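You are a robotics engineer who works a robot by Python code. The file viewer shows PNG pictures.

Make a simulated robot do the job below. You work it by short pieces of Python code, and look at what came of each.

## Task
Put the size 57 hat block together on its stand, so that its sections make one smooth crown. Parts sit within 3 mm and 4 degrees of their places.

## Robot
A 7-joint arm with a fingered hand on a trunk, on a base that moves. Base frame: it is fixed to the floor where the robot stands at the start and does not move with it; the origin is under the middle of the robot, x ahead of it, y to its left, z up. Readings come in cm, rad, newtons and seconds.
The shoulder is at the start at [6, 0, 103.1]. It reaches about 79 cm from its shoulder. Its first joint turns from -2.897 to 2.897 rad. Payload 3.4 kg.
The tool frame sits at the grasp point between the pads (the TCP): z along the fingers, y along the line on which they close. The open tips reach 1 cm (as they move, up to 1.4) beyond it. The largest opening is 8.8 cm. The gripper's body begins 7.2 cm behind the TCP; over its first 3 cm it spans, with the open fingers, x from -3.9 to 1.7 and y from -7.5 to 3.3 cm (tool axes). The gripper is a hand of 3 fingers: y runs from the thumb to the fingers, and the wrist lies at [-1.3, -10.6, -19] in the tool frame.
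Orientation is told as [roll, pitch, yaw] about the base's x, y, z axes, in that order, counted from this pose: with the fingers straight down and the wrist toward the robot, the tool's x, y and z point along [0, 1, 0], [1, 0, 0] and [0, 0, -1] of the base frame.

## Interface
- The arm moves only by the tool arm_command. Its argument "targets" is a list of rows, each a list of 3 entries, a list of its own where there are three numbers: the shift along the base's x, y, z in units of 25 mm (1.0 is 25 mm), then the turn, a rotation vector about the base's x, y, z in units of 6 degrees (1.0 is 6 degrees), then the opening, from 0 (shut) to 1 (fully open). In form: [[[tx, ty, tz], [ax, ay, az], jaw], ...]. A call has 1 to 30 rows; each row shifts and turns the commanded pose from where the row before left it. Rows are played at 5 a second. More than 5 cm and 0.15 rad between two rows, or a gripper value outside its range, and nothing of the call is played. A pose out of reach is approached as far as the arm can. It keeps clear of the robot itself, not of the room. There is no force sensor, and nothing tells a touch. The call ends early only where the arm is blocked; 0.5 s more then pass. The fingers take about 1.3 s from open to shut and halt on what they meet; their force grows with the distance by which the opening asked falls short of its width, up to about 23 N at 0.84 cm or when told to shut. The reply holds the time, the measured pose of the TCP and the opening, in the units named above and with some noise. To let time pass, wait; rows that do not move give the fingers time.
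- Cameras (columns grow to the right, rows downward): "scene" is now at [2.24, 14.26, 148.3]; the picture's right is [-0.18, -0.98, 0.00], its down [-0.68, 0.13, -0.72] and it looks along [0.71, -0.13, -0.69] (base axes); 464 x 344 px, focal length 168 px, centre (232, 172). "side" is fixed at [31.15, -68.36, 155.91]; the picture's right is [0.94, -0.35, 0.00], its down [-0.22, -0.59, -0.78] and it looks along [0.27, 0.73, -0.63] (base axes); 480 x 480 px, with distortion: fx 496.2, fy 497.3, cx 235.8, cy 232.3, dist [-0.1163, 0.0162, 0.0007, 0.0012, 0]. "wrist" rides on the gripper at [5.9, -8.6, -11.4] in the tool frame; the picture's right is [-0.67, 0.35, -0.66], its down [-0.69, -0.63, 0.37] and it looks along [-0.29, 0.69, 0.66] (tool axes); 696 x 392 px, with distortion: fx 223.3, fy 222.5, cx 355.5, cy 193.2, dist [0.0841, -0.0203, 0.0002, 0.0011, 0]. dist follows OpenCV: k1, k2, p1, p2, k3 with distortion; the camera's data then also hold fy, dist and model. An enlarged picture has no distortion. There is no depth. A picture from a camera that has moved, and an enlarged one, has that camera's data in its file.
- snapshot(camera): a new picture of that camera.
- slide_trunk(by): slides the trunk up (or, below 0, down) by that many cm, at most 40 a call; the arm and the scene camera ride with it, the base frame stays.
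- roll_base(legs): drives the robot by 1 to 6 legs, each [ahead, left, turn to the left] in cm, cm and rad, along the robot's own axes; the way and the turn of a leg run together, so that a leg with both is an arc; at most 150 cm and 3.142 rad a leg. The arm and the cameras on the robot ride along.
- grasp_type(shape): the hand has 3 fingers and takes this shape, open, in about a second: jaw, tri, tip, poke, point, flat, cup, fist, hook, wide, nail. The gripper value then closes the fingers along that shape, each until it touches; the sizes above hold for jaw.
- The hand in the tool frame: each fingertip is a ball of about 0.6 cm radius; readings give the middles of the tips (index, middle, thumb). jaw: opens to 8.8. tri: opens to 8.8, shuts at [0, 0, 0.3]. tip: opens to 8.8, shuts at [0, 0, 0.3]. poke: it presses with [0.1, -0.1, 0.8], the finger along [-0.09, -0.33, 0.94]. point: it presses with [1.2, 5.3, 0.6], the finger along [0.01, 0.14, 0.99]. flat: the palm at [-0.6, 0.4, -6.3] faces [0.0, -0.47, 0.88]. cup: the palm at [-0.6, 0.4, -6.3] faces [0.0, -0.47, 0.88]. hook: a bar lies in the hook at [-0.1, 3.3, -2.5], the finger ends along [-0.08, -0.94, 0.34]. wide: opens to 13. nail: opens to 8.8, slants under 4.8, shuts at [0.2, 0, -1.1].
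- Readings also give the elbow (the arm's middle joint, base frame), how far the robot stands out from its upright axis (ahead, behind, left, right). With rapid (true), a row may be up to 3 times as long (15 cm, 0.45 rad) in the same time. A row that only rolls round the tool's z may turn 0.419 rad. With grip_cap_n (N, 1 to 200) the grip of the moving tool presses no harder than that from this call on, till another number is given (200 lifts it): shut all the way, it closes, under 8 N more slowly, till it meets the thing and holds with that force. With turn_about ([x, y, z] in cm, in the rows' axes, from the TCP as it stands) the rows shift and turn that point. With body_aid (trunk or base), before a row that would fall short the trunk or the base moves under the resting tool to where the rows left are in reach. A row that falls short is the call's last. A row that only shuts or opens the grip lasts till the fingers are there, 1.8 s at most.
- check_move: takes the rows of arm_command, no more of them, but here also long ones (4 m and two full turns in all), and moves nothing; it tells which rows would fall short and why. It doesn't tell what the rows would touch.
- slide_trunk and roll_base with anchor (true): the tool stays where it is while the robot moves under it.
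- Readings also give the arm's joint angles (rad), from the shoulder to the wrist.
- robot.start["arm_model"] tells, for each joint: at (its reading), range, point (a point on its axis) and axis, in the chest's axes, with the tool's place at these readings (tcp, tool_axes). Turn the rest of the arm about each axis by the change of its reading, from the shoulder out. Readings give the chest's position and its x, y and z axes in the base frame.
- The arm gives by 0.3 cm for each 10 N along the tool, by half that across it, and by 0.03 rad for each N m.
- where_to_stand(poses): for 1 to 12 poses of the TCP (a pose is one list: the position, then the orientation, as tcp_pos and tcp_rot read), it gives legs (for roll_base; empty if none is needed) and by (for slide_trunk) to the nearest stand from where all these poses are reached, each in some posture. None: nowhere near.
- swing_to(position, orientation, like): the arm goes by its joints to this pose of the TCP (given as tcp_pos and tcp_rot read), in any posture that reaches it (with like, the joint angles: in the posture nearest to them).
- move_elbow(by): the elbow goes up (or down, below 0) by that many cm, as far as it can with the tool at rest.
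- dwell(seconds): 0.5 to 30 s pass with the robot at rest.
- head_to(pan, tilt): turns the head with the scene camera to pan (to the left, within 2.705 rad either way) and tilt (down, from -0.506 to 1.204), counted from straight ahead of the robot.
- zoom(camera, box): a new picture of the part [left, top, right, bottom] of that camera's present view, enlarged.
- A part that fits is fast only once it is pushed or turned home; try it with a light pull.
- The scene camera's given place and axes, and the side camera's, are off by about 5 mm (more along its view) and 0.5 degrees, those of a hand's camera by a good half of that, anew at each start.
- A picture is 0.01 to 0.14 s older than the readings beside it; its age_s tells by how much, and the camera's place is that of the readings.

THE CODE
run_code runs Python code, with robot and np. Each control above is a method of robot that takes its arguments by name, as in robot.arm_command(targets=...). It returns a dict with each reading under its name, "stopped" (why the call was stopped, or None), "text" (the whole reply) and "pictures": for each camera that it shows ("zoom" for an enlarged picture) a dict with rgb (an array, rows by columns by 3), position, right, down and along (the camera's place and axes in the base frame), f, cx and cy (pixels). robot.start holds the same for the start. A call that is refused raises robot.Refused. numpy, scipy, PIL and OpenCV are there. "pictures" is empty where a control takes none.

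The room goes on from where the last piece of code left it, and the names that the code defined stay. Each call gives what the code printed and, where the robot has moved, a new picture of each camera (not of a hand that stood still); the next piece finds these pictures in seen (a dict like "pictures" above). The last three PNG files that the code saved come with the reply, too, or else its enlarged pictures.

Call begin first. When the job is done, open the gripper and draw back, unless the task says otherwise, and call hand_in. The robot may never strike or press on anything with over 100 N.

Request:
begin()

```text
The code runs in /workdir/runs/start0.
clock: 0.0
tcp_pos: [31.97, -23.17, 123.84]
tcp_rot: [0.0, 0.0, 0.001]
gripper_width: 8.78
shape: jaw
fingertips: [[0.44, 4.95, 0.25], [-0.93, 4.9, 0.27], [0.01, -4.94, 0.12]]
joint angles: [0.897, -0.099, -0.096, 1.332, 0.52, 1.529, -0.915]
elbow: [6.33, -0.87, 129.44]
trunk travel left (down, up): [-50.4, 8.6]
robot x, y, heading: [-0.28, 0.23, 0.001]
stands out: [38.4, 27.0, 27.4, 29.4]
chest position: [-0.04, 0.08, 103.09]
chest axes: [[1.0, 0.0, 0.0007], [0.0, 1.0, -0.0002], [-0.0007, 0.0002, 1.0]]
head pan, tilt: [-0.187, 0.763]
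at 0 s; pictures: scene, wrist, side
```

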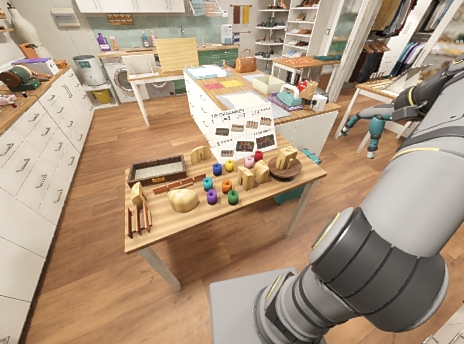

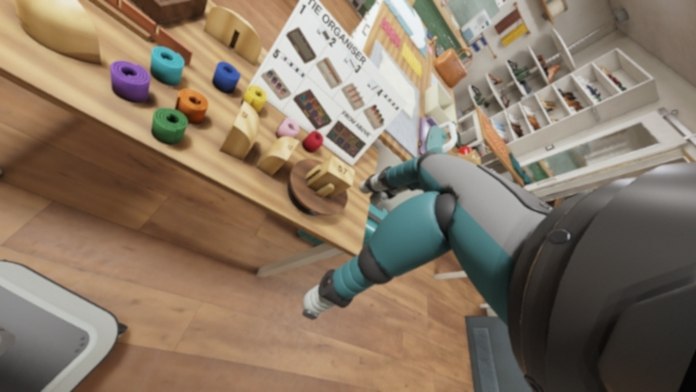

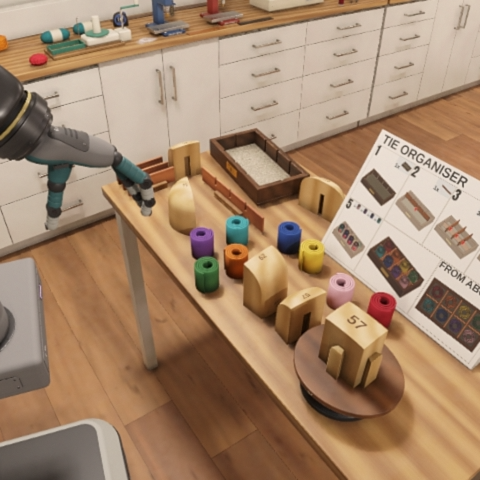

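```python
print(robot.start.keys())
print(robot.start["arm_model"])
from PIL import Image
r=robot.zoom(camera="side",box=[230,230,420,420])
Image.fromarray(r["pictures"]["zoom"]["rgb"]).save("a.png")
print({k:v for k,v in r["pictures"]["zoom"].items() if k!="rgb"}, r["pictures"]["zoom"]["rgb"].shape)
r=robot.zoom(camera="side",box=[110,110,350,280])
Image.fromarray(r["pictures"]["zoom"]["rgb"]).save("b.png")
r=robot.zoom(camera="scene",box=[115,115,335,255])
Image.fromarray(r["pictures"]["zoom"]["rgb"]).save("c.png")
```

```text
dict_keys(['stopped', 'text', 'clock', 'tcp_pos', 'tcp_rot', 'gripper_width', 'shape', 'fingertips', 'joint angles', 'elbow', 'trunk travel left (down, up)', 'robot x, y, heading', 'stands out', 'chest position', 'chest axes', 'head pan, tilt', 'pictures', 'arm_model'])
{'at': [0.89797, -0.10001, -0.09599, 1.33099, 0.52011, 1.52838, -0.91508], 'range': [[-2.86234, 2.86234], [-1.46608, 2.05949], [-2.56563, 2.56563], [0.03491, 2.56563], [-2.86234, 2.86234], [-2.00713, 2.00713], [-3.00197, 3.00197]], 'point': [[6.06, -0.02, -15.32], [6.07, -0.02, 0.03], [5.59, 0.58, 7.8], [6.33, -0.86, 26.28], [10.77, -7.79, 32.81], [21.59, -24.52, 39.83], [25.8, -24.52, 34.24]], 'axis': [[-0.0007, 0.0002, -1.0], [0.7821, 0.6232, -0.0004], [-0.0615, 0.0778, 0.9951], [0.8379, 0.5458, 0.0091], [0.5123, -0.7919, 0.3322], [0.6333, 0.6097, 0.4767], [0.6013, 0.0002, -0.7991]], 'slides': [False, False, False, False, False, False, False], 'tcp': [32.17, -23.24, 20.84], 'tool_axes': [[-0.0001, 1.0, 0.0002], [1.0, 0.0001, -0.0007], [-0.0007, 0.0002, -1.0]]}
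{'position': array([ 31.15, -68.36, 155.91]), 'right': array([ 0.9376, -0.3477,  0.    ]), 'down': array([-0.2191, -0.591 , -0.7763]), 'along': array([ 0.2699,  0.7279, -0.6304]), 'f': 1215.0, 'cx': 14.6, 'cy': 6.2, 'age_s': 0.11} (480, 480, 3)
at 0 s; pictures: a.png, b.png, c.png
```

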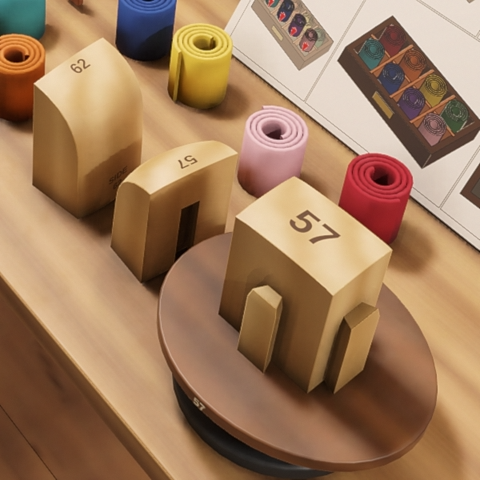

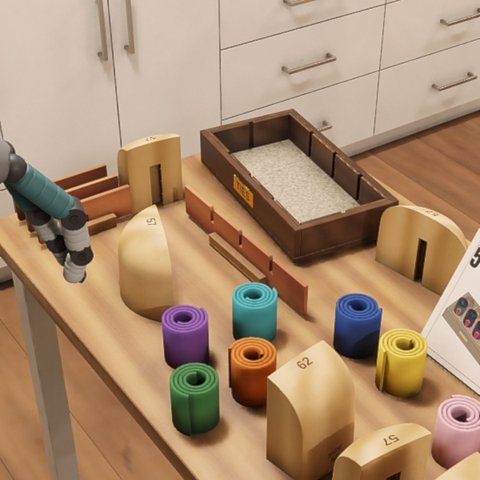

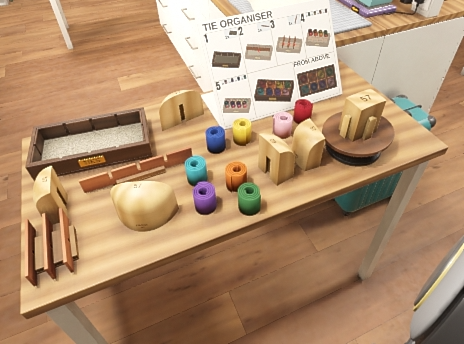

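```python
def Z(cam,box,name,scale=2):
    r=robot.zoom(camera=cam,box=box)
    p=r["pictures"]["zoom"]
    im=Image.fromarray(p["rgb"])
    if scale!=1: im=im.resize((im.width*scale,im.height*scale),Image.LANCZOS)
    im.save(name)
    return p
p=Z("side",[145,125,225,205],"a.png")
p=Z("side",[280,160,360,240],"b.png")
p=Z("side",[150,165,230,245],"c.png")
```

```text
at 0 s; pictures: a.png, b.png, c.png
```

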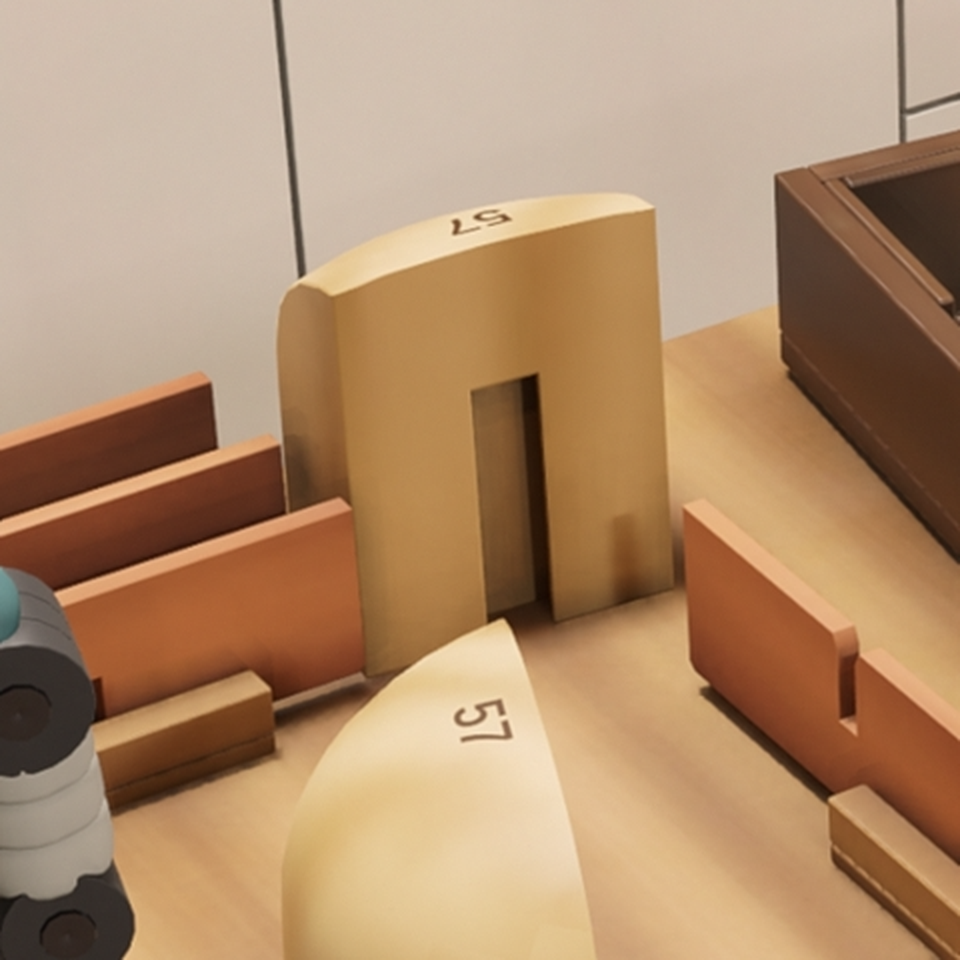

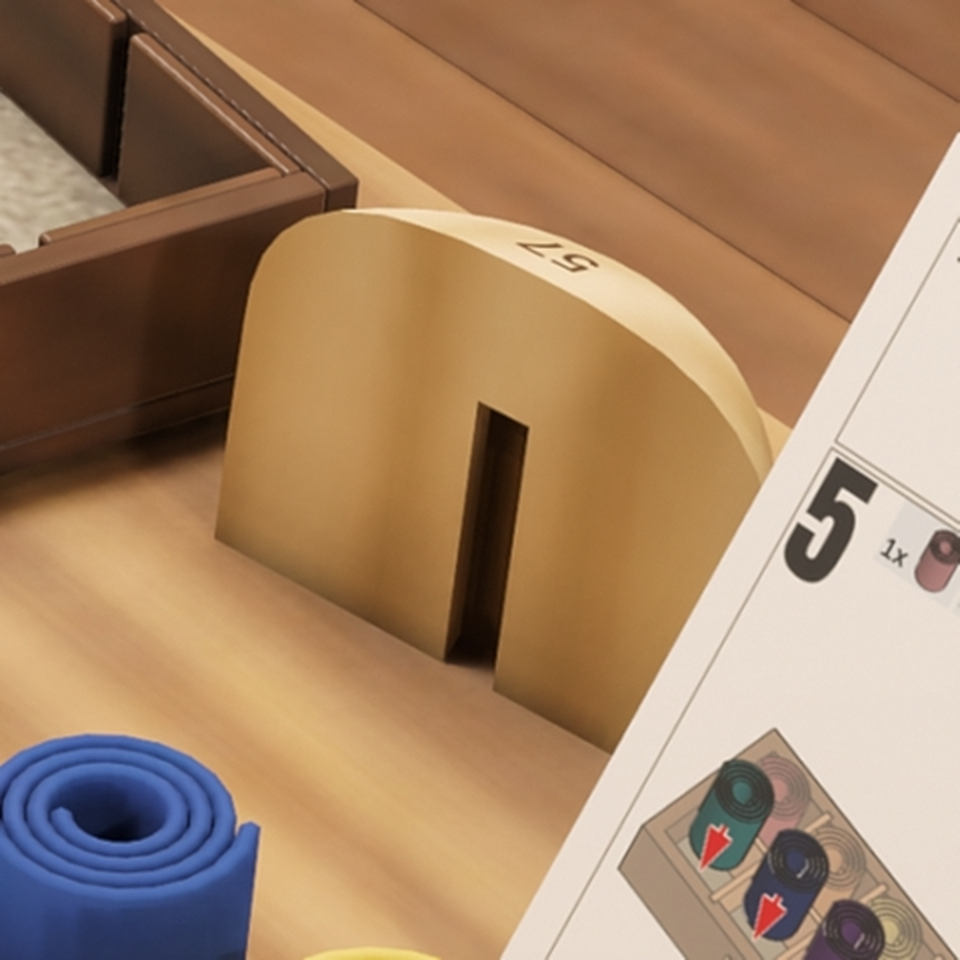

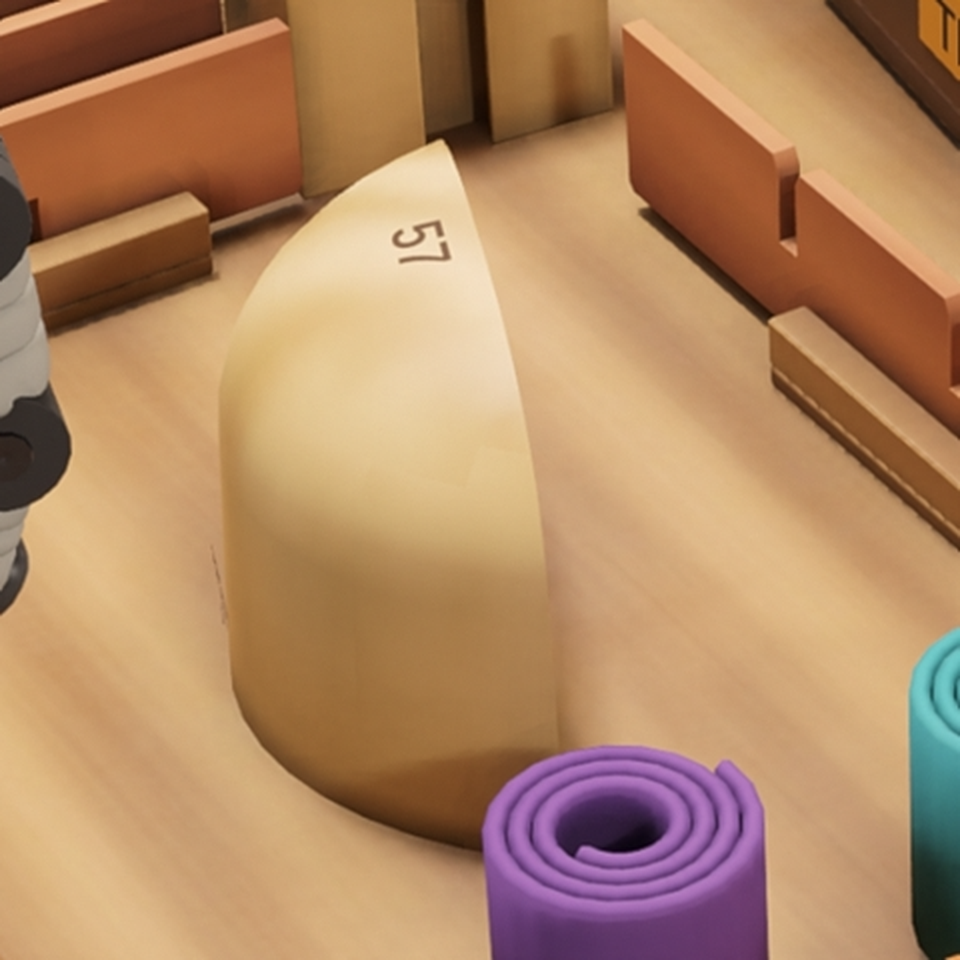

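```python
p=Z("scene",[225,140,305,200],"a.png")
p=Z("scene",[122,170,202,230],"b.png")
p=Z("scene",[165,130,245,190],"c.png")
```

```text
at 0 s; pictures: a.png, b.png, c.png
```

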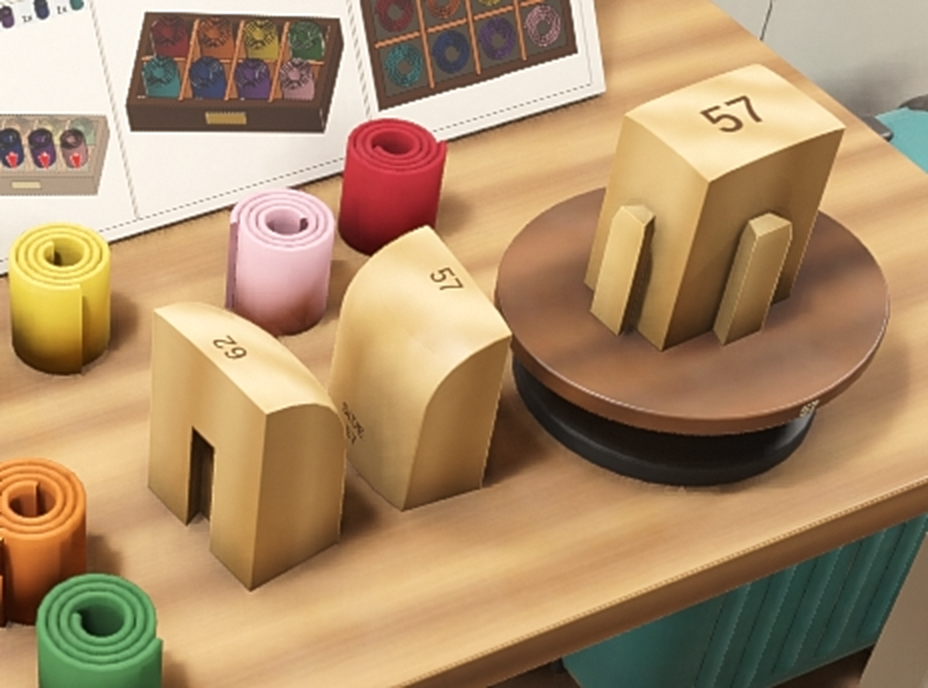

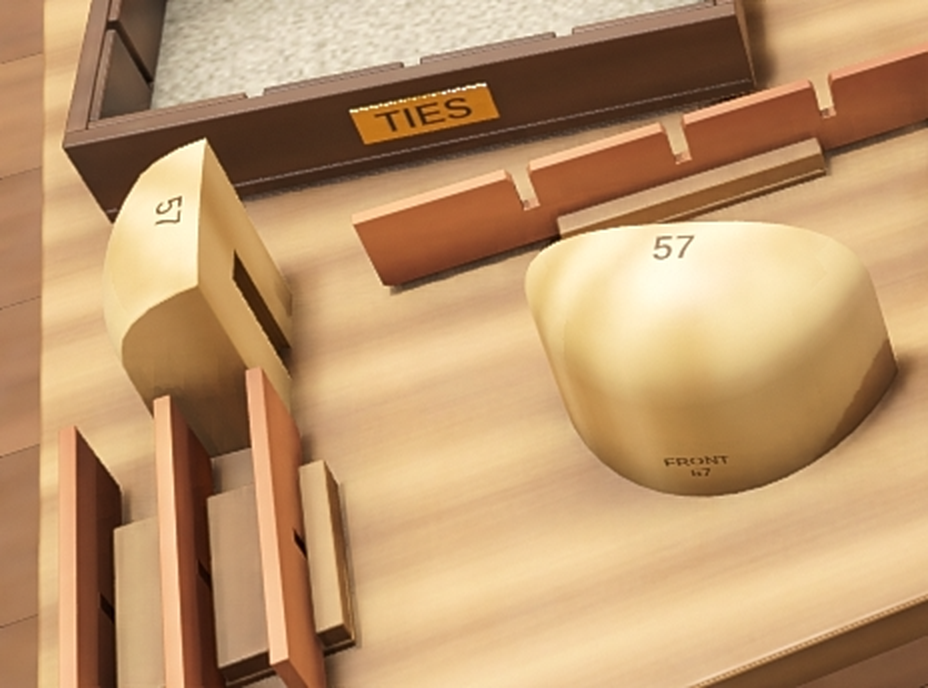

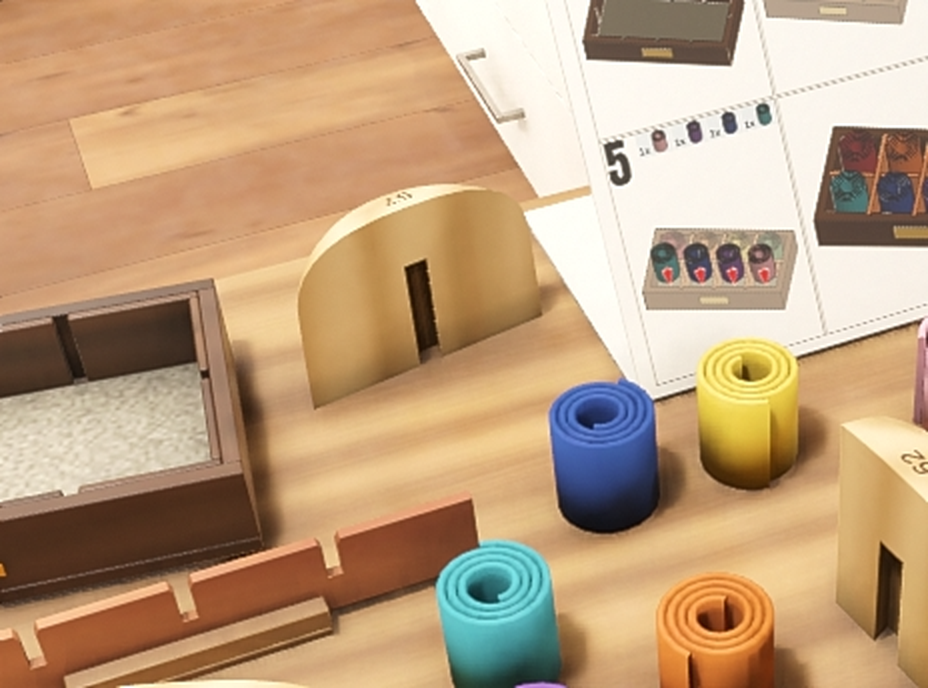

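```python
import cv2, pickle
from scipy.spatial.transform import Rotation as Rot
from scipy.optimize import least_squares
P={}
def Z(cam,box,name,scale=2,save=True):
    r=robot.zoom(camera=cam,box=[float(b) for b in box])
    p=dict(r["pictures"]["zoom"]); p["scale"]=scale; p["cam"]=cam
    p["rd"]={k:v for k,v in r.items() if k not in("pictures","text")}
    im=Image.fromarray(p["rgb"])
    if scale!=1: im=im.resize((im.width*scale,im.height*scale),Image.LANCZOS)
    if save: im.save(name+".png")
    P[name]=p
    return p
p=Z("side",[305,295,405,395],"k_side")
print({k:v for k,v in p.items() if k not in("rgb",)})
p=Z("scene",[255,142,315,187],"k_scene")
print({k:v for k,v in p.items() if k not in("rgb","rd")}, p["rgb"].shape)
p=Z("wrist",[275,140,375,220],"k_wrist")
print({k:v for k,v in p.items() if k not in("rgb","rd")}, p["rgb"].shape)
```

```text
{'position': array([ 31.15, -68.36, 155.91]), 'right': array([ 0.9376, -0.3477,  0.    ]), 'down': array([-0.2191, -0.591 , -0.7763]), 'along': array([ 0.2699,  0.7279, -0.6304]), 'f': 2290.3, 'cx': -320.3, 'cy': -288.9, 'age_s': 0.11, 'scale': 2, 'cam': 'side', 'rd': {'stopped': None, '4.62 times; it has an f, cx and cy of its own': ''}}
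{'position': array([  2.24,  14.26, 148.3 ]), 'right': array([-1.850e-01, -9.827e-01,  1.000e-04]), 'down': array([-0.6787,  0.1277, -0.7232]), 'along': array([ 0.7107, -0.1339, -0.6906]), 'f': 1281.4, 'cx': -173.2, 'cy': 229.3, 'age_s': 0.112, 'scale': 2, 'cam': 'scene'} (344, 464, 3)
{'position': array([ 23.52, -17.25, 135.06]), 'right': array([ 0.3488, -0.6696,  0.6558]), 'down': array([-0.63  , -0.6856, -0.3649]), 'along': array([ 0.6939, -0.2859, -0.6609]), 'f': 1087.3, 'cx': 494.6, 'cy': 258.6, 'age_s': 0.101, 'scale': 2, 'cam': 'wrist'} (390, 696, 3)
at 0 s; pictures: k_side.png, k_scene.png, k_wrist.png
```

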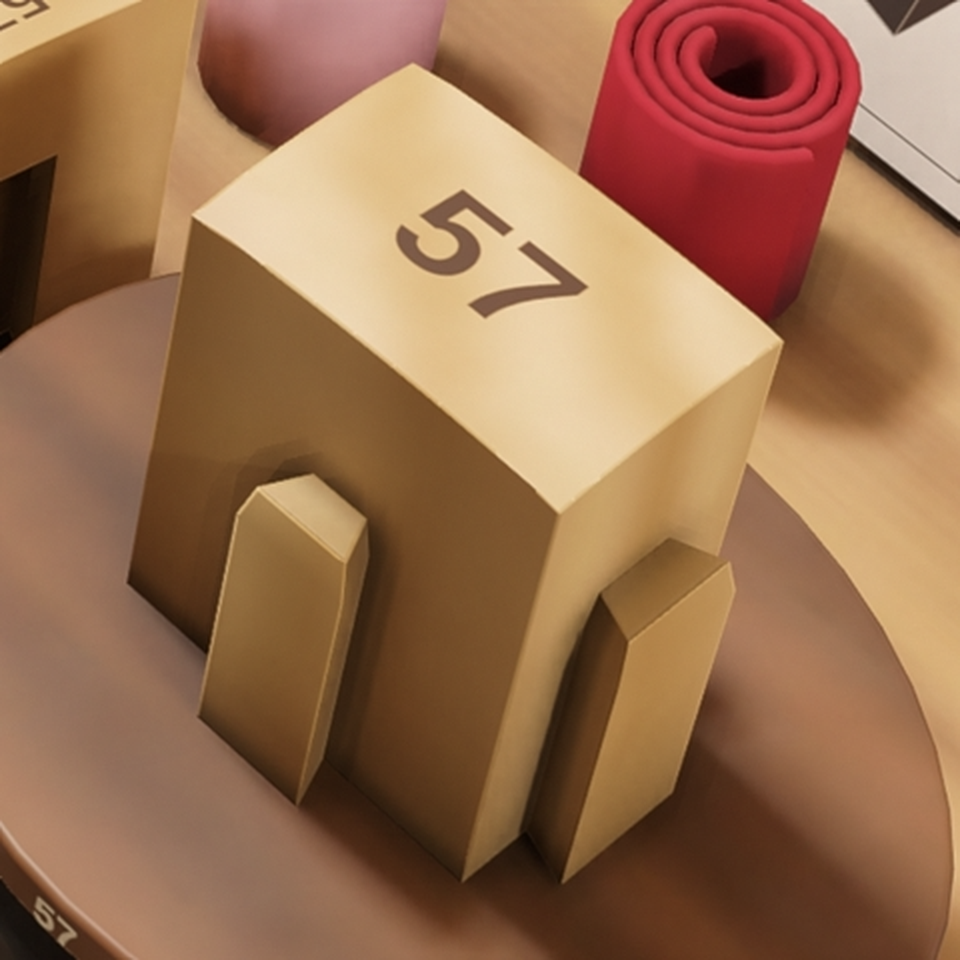

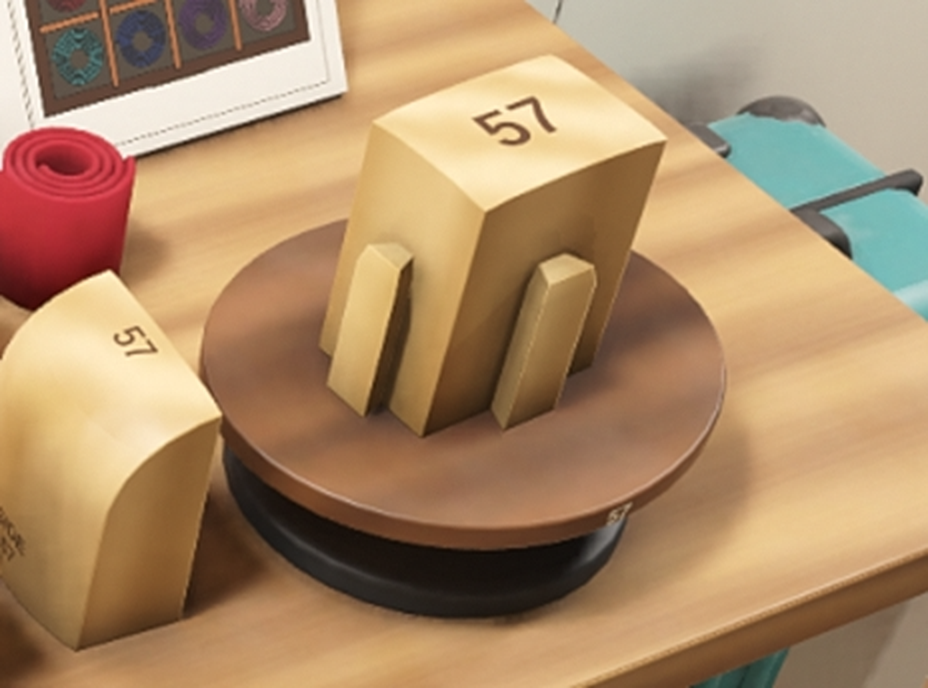

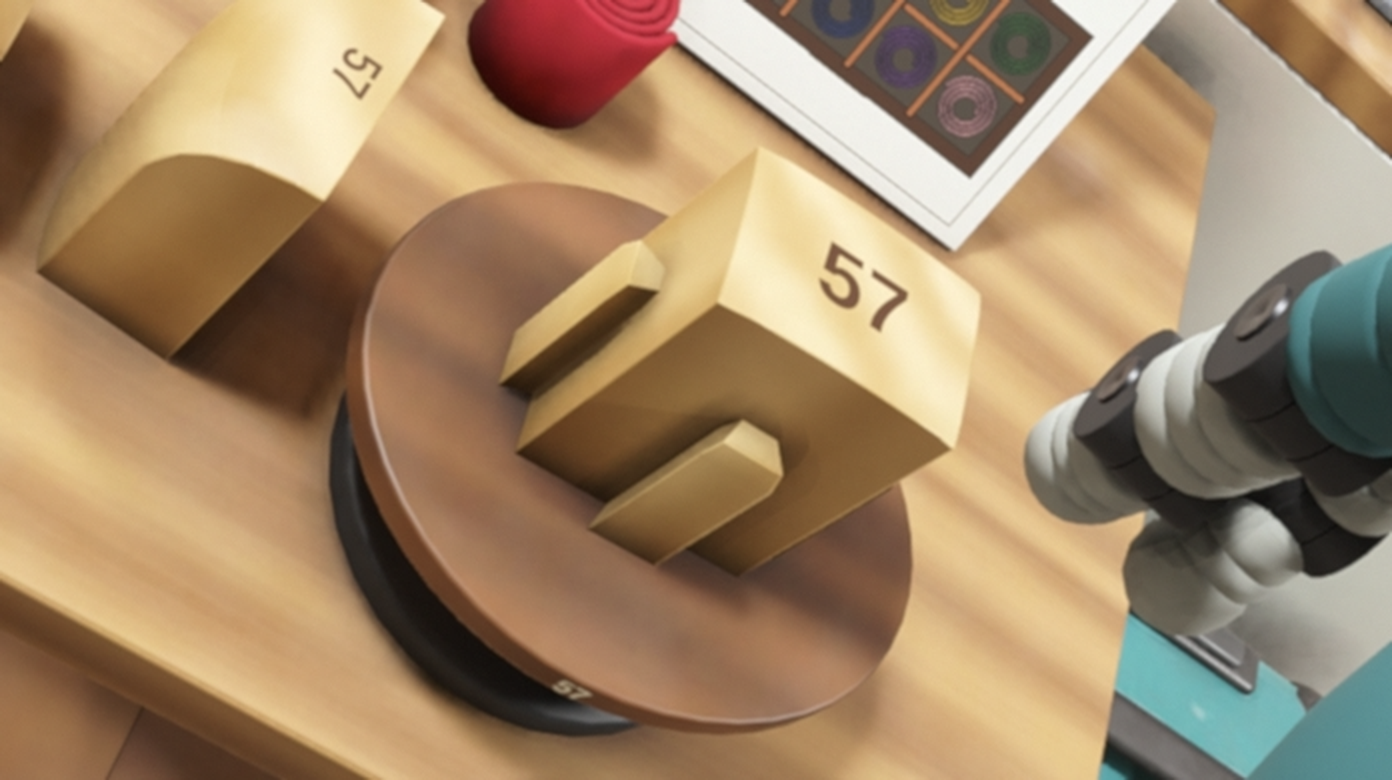

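```python
def ray(name,u,v):
    p=P[name]; s=p["scale"]
    x=((u+0.5)/s-0.5-p["cx"])/p["f"]; y=((v+0.5)/s-0.5-p["cy"])/p["f"]
    d=np.array(p["along"])+x*np.array(p["right"])+y*np.array(p["down"])
    return np.array(p["position"],float), d/np.linalg.norm(d)
def tri(*obs):
    A=np.zeros((3,3)); b=np.zeros(3); R=[]
    for n,u,v in obs:
        o,d=ray(n,u,v); M=np.eye(3)-np.outer(d,d); A+=M; b+=M@o; R.append((o,M))
    X=np.linalg.solve(A,b)
    return X,[round(float(np.linalg.norm(M@(X-o))),2) for o,M in R]
def onz(n,u,v,z):
    o,d=ray(n,u,v); return o+d*(z-o[2])/d[2]
def proj(n,X):
    p=P[n]; s=p["scale"]; X=np.atleast_2d(X)-np.array(p["position"])
    z=X@np.array(p["along"])
    u=X@np.array(p["right"])/z*p["f"]+p["cx"]; v=X@np.array(p["down"])/z*p["f"]+p["cy"]
    return np.stack([(u+0.5)*s-0.5,(v+0.5)*s-0.5],1)
np.set_printoptions(precision=2,suppress=True,linewidth=150)
K={"A":[(193,216),(485,211),(719,303)],"B":[(559,513),(666,140),(951,448)],"C":[(783,343),(553,55),(981,295)],"D":[(414,64),(372,122),(759,149)],
"A0":[(128,583),(423,436),(517,451)],"B0":[(463,881),(593,368),(741,575)],
"tA0":[(198,716),(505,429),(590,527)],"tB0":[(298,805),(553,408),(655,563)],"tAtop":[(258,487),(552,279),(731,443)]}
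KX={}
for k,v in K.items():
    X,e=tri(*[(n,)+uv for n,uv in zip(["k_side","k_scene","k_wrist"],v)]); KX[k]=X; print(k,X,e)
for a,b in ["AB","BC","CD","DA"]: print(a,b,np.linalg.norm(KX[a]-KX[b]), np.degrees(np.arctan2(*(KX[a]-KX[b])[[1,0]])))
```

```text
A [ 62.4  -24.65  96.39] [0.07, 0.16, 0.09]
B [ 64.87 -32.14  96.39] [0.09, 0.2, 0.16]
C [ 70.13 -30.5   96.47] [0.1, 0.19, 0.14]
D [ 67.68 -22.93  96.37] [0.11, 0.13, 0.03]
A0 [ 62.39 -24.65  86.39] [0.01, 0.23, 0.24]
B0 [ 64.87 -32.21  86.31] [0.06, 0.34, 0.29]
tA0 [ 62.21 -27.64  86.38] [0.02, 0.25, 0.25]
tB0 [ 63.   -29.83  86.3 ] [0.02, 0.24, 0.24]
tAtop [ 62.37 -27.85  93.02] [0.02, 0.15, 0.12]
A B 7.887851342441426 108.27414206281563
B C 5.505486794511466 -162.720252845894
C D 7.956974403648551 -72.10797456845353
D A 5.557245158989684 17.994280666581613
at 0 s; pictures: none, as the robot has not moved
```

```python
p=Z("side",[235,240,345,350],"s1_side")
p=Z("scene",[230,152,282,191],"s1_scene")
p=Z("wrist",[205,95,325,185],"s1_wrist")
```

```text
at 0 s; pictures: s1_side.png, s1_scene.png, s1_wrist.png
```

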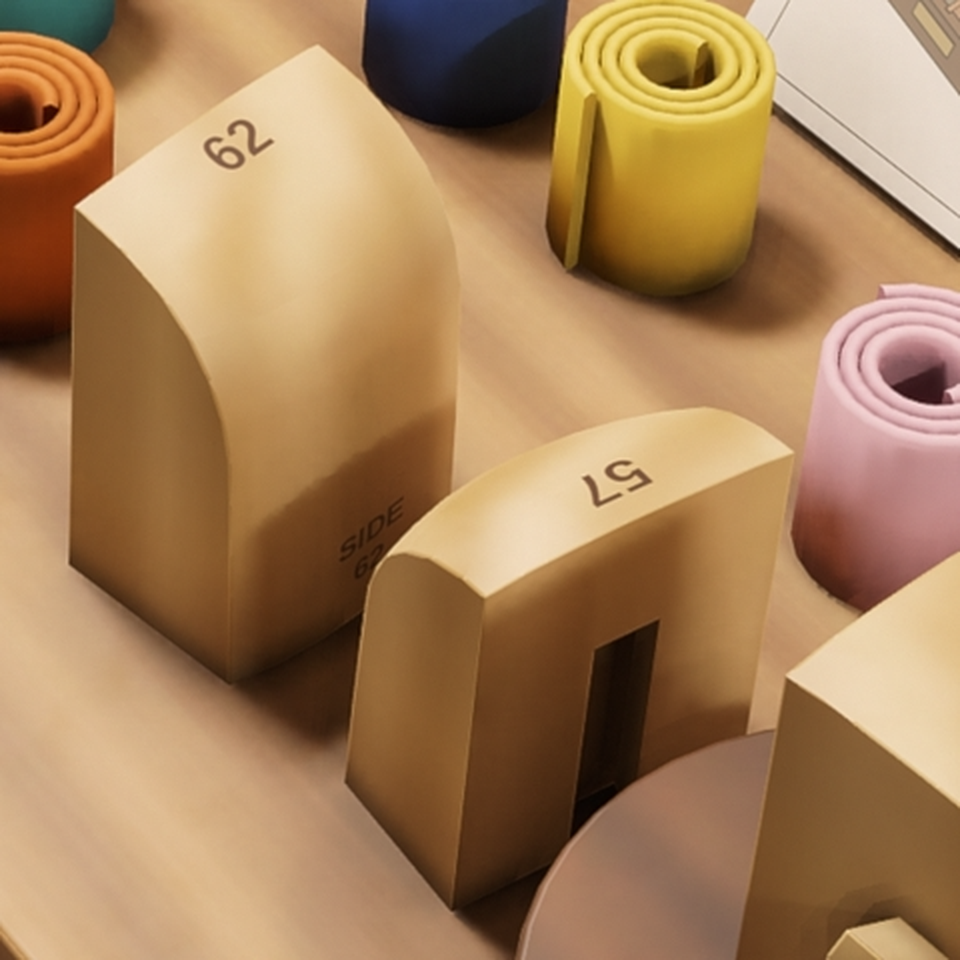

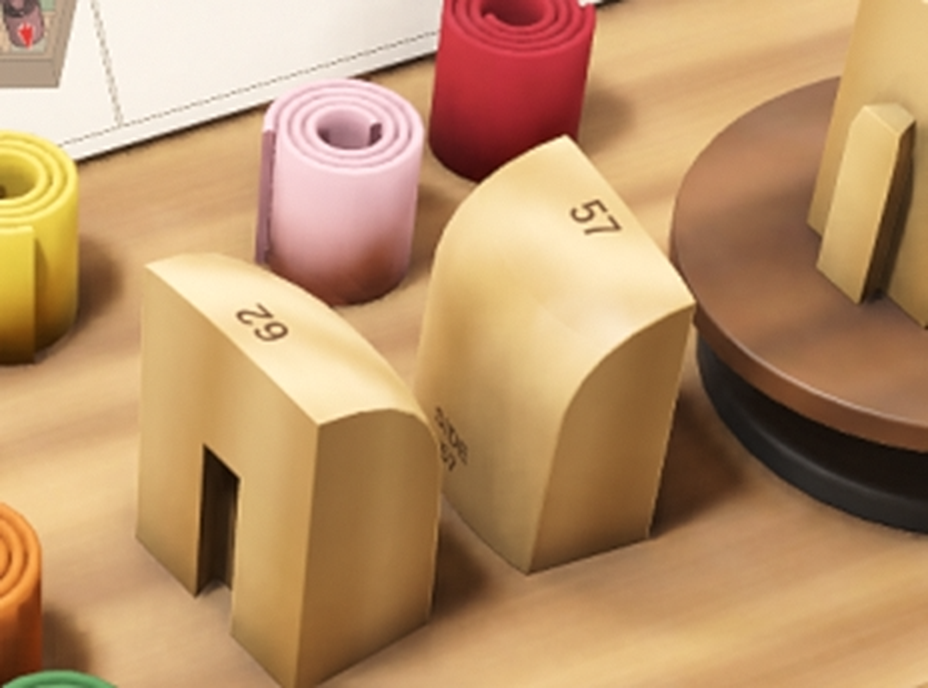

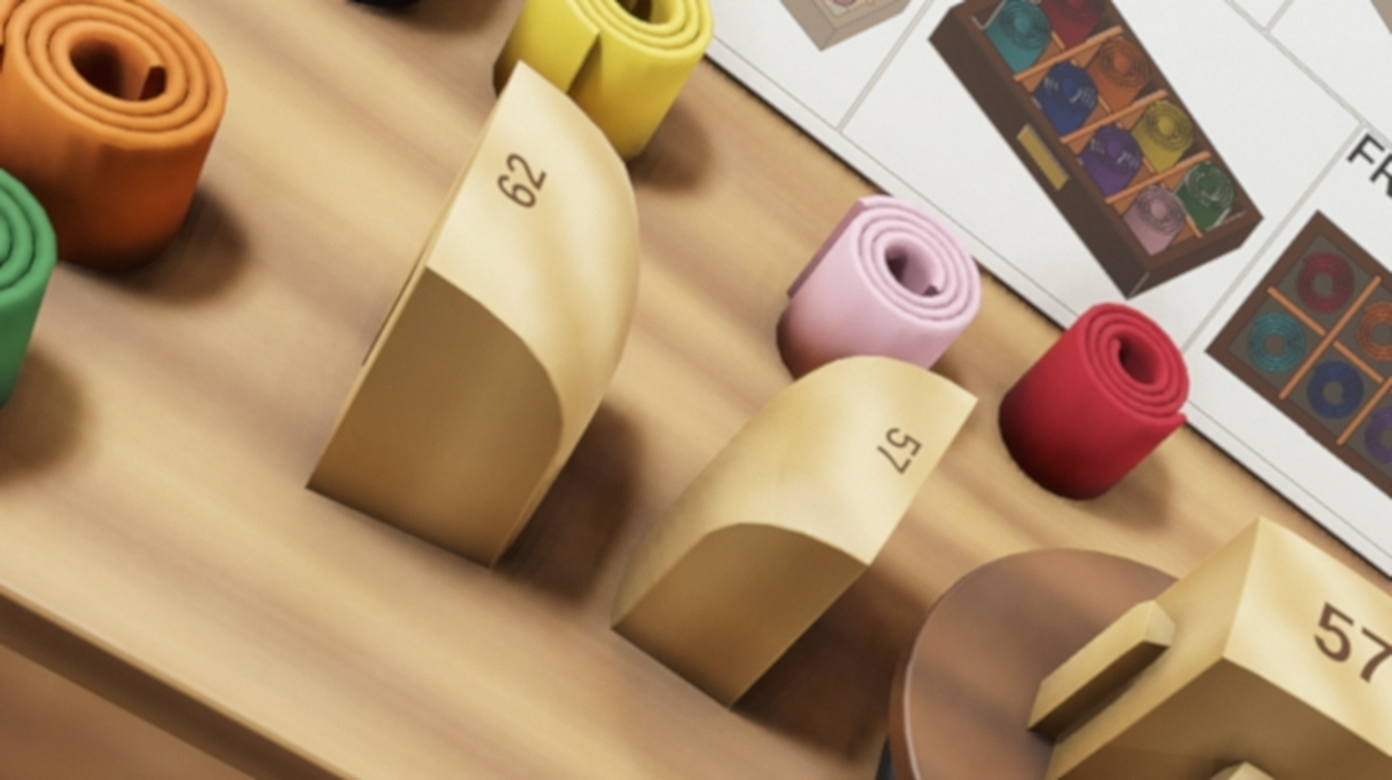

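```python
S={"top_near":[(484,598),(695,302),(869,565)],"top_far":[(794,454),(566,136),(978,399)],"bot_in_near":[(453,909),(649,537),(731,707)],"bot_out_near":[(345,781),(527,574),(612,628)],
"62top_near":[(75,208),(318,425),(427,267)],"62top_far":[(318,44),(145,266),(520,61)],"62bot_in":[(69,563),(297,691),(306,487)],"62bot_out":[(230,684),(430,617),(492,568)]}
SX={}
for k,v in S.items():
    X,e=tri(*[(n,)+uv for n,uv in zip(["s1_side","s1_scene","s1_wrist"],v)]); SX[k]=X; print(k,X,e)
def dd(a,b): return round(np.linalg.norm(a-b),2), round(np.degrees(np.arctan2(*(b-a)[[1,0]])),1)
print(dd(SX["top_near"],SX["top_far"]),dd(SX["bot_in_near"],SX["bot_out_near"]),dd(SX["62top_near"],SX["62top_far"]))
print(onz("s1_side",595,649,0))
p=Z("side",[135,130,235,240],"s2_side")
p=Z("scene",[122,172,212,239],"s2_scene")
p=Z("wrist",[0,0,140,80],"s2_wrist")
```

```text
top_near [ 60.92 -16.13  90.21] [0.06, 0.21, 0.2]
top_far [ 68.76 -14.77  90.26] [0.06, 0.18, 0.16]
bot_in_near [ 60.95 -16.18  80.26] [0.06, 0.3, 0.32]
bot_out_near [ 60.24 -12.02  80.15] [0.09, 0.29, 0.33]
62top_near [56.81 -3.78 91.57] [0.16, 0.27, 0.34]
62top_far [64.04 -0.52 91.52] [0.17, 0.27, 0.32]
62bot_in [56.78 -3.82 80.32] [0.13, 0.23, 0.33]
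62bot_out [58.92 -8.54 80.26] [0.11, 0.23, 0.32]
(np.float64(7.96), np.float64(9.8)) (np.float64(4.22), np.float64(99.7)) (np.float64(7.93), np.float64(24.2))
[105.42  50.98   0.  ]
at 0 s; pictures: s2_side.png, s2_scene.png, s2_wrist.png
```

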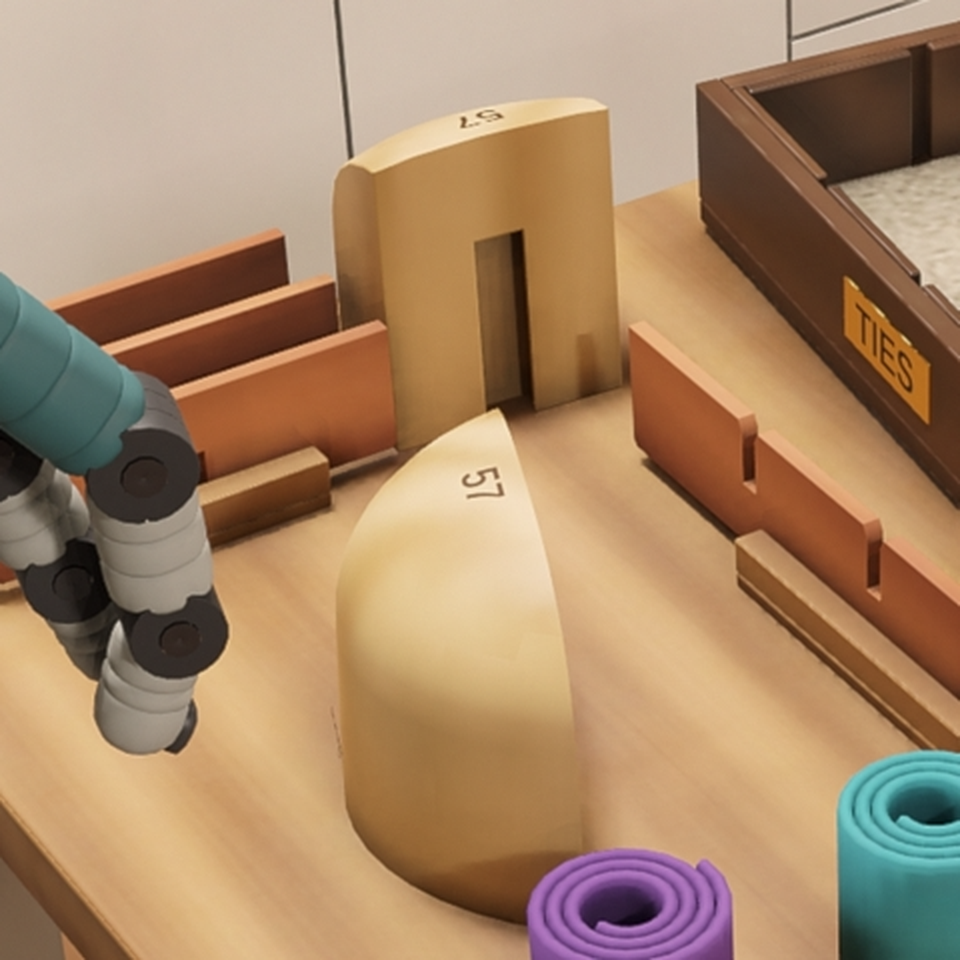

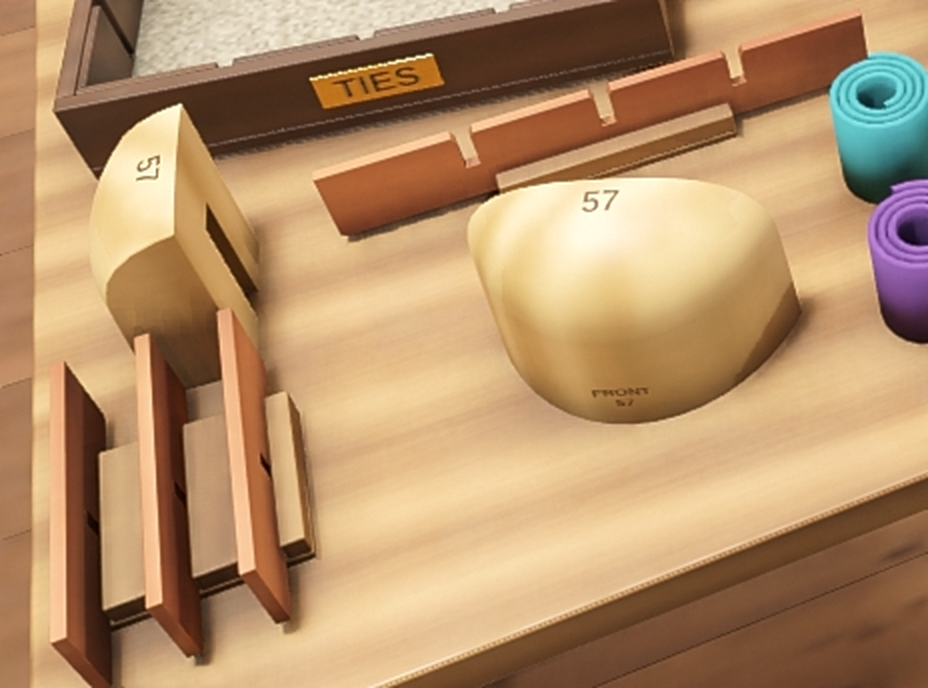

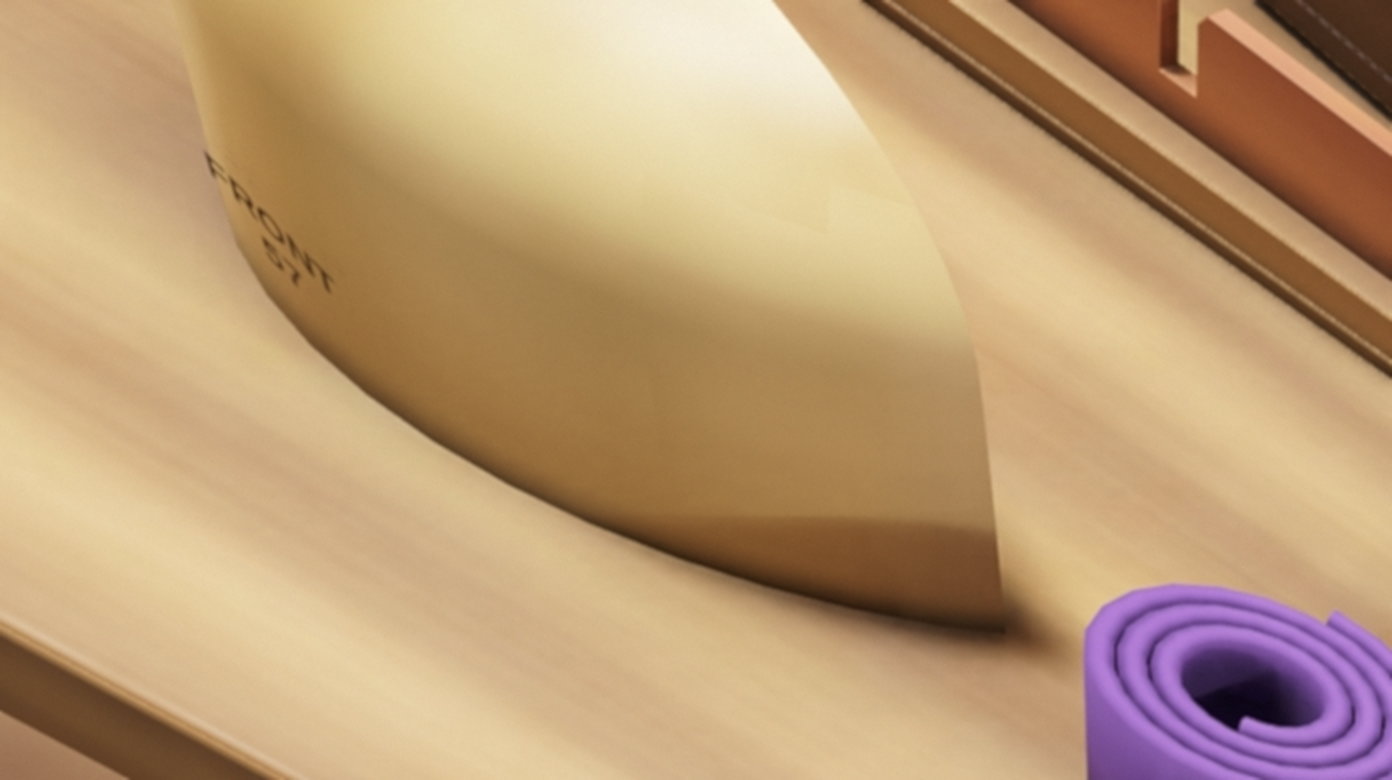

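```python
def onplane(n,u,v,p0,nrm):
    o,d=ray(n,u,v); return o+d*((p0-o)@nrm)/(d@nrm)
def uvec(a): return np.array([np.cos(np.radians(a)),np.sin(np.radians(a)),0])
p0=SX["top_near"]; nr=uvec(99.8)
for uv in [(484,598),(794,454),(595,649),(659,620),(453,909)]:
    X=onplane("s1_side",*uv,p0,nr); print(uv,(X-p0)@uvec(9.8),X[2]-80.25)
print("end profile")
for uv in [(869,565),(830,545),(790,530),(750,523),(720,527),(700,542),(660,582),(612,628),(731,707)]:
    X=onplane("s1_wrist",*uv,p0,uvec(9.8)); print(uv,(X-p0)@nr,X[2]-80.25)
for k,v in {"s2 near":[(374,173),(175,233)],"s2 far":[(608,109),(181,103)],"s2 groove far top":[(524,229),(208,203)]}.items():
    print(k,tri(("s2_side",)+v[0],("s2_scene",)+v[1]))
print(onz("s2_side",399,451,80.25),onz("s2_side",623,387,80.25),onz("s2_side",536,410,80.25))
print("front corner",tri(("s2_scene",801,312),("s2_wrist",1006,631)))
p=Z("side",[285,160,365,240],"b_side")
p=Z("scene",[182,140,222,170],"b_scene")
p=Z("wrist",[190,0,290,70],"b_wrist")
```

```text
(484, 598) -0.03544751473627478 10.067212238129713
(794, 454) 7.926048017675211 10.123525848749551
(595, 649) 3.110452882170702 6.729121155226835
(659, 620) 4.796927706551958 6.691755885508542
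(453, 909) -0.0031352226657558255 0.027069608073063023
end profile
(869, 565) -0.08234787865447474 10.231757725398467
(830, 545) 1.0480142594090998 9.914114727315052
(790, 530) 2.099804574421017 9.395636428117001
(750, 523) 3.011257876362878 8.5907564009932
(720, 527) 3.541366710989043 7.643834029599006
(700, 542) 3.688573470858329 6.538831898940813
(660, 582) 3.818441143698187 3.840917300106895
(612, 628) 4.021697970234805 0.4638634903476486
(731, 707) -0.11801510614205792 0.5850459382159556
s2 near (array([55.55, 45.98, 90.21]), [0.09, 0.09])
s2 far (array([63.42, 47.25, 90.28]), [0.07, 0.07])
s2 groove far top (array([60.29, 46.74, 86.83]), [0.14, 0.14])
[55.57 45.92 80.25] [63.41 47.06 80.25] [60.36 46.72 80.25]
front corner (array([55.39, 20.96, 78.72]), [0.28, 0.28])
at 0 s; pictures: b_side.png, b_scene.png, b_wrist.png
```

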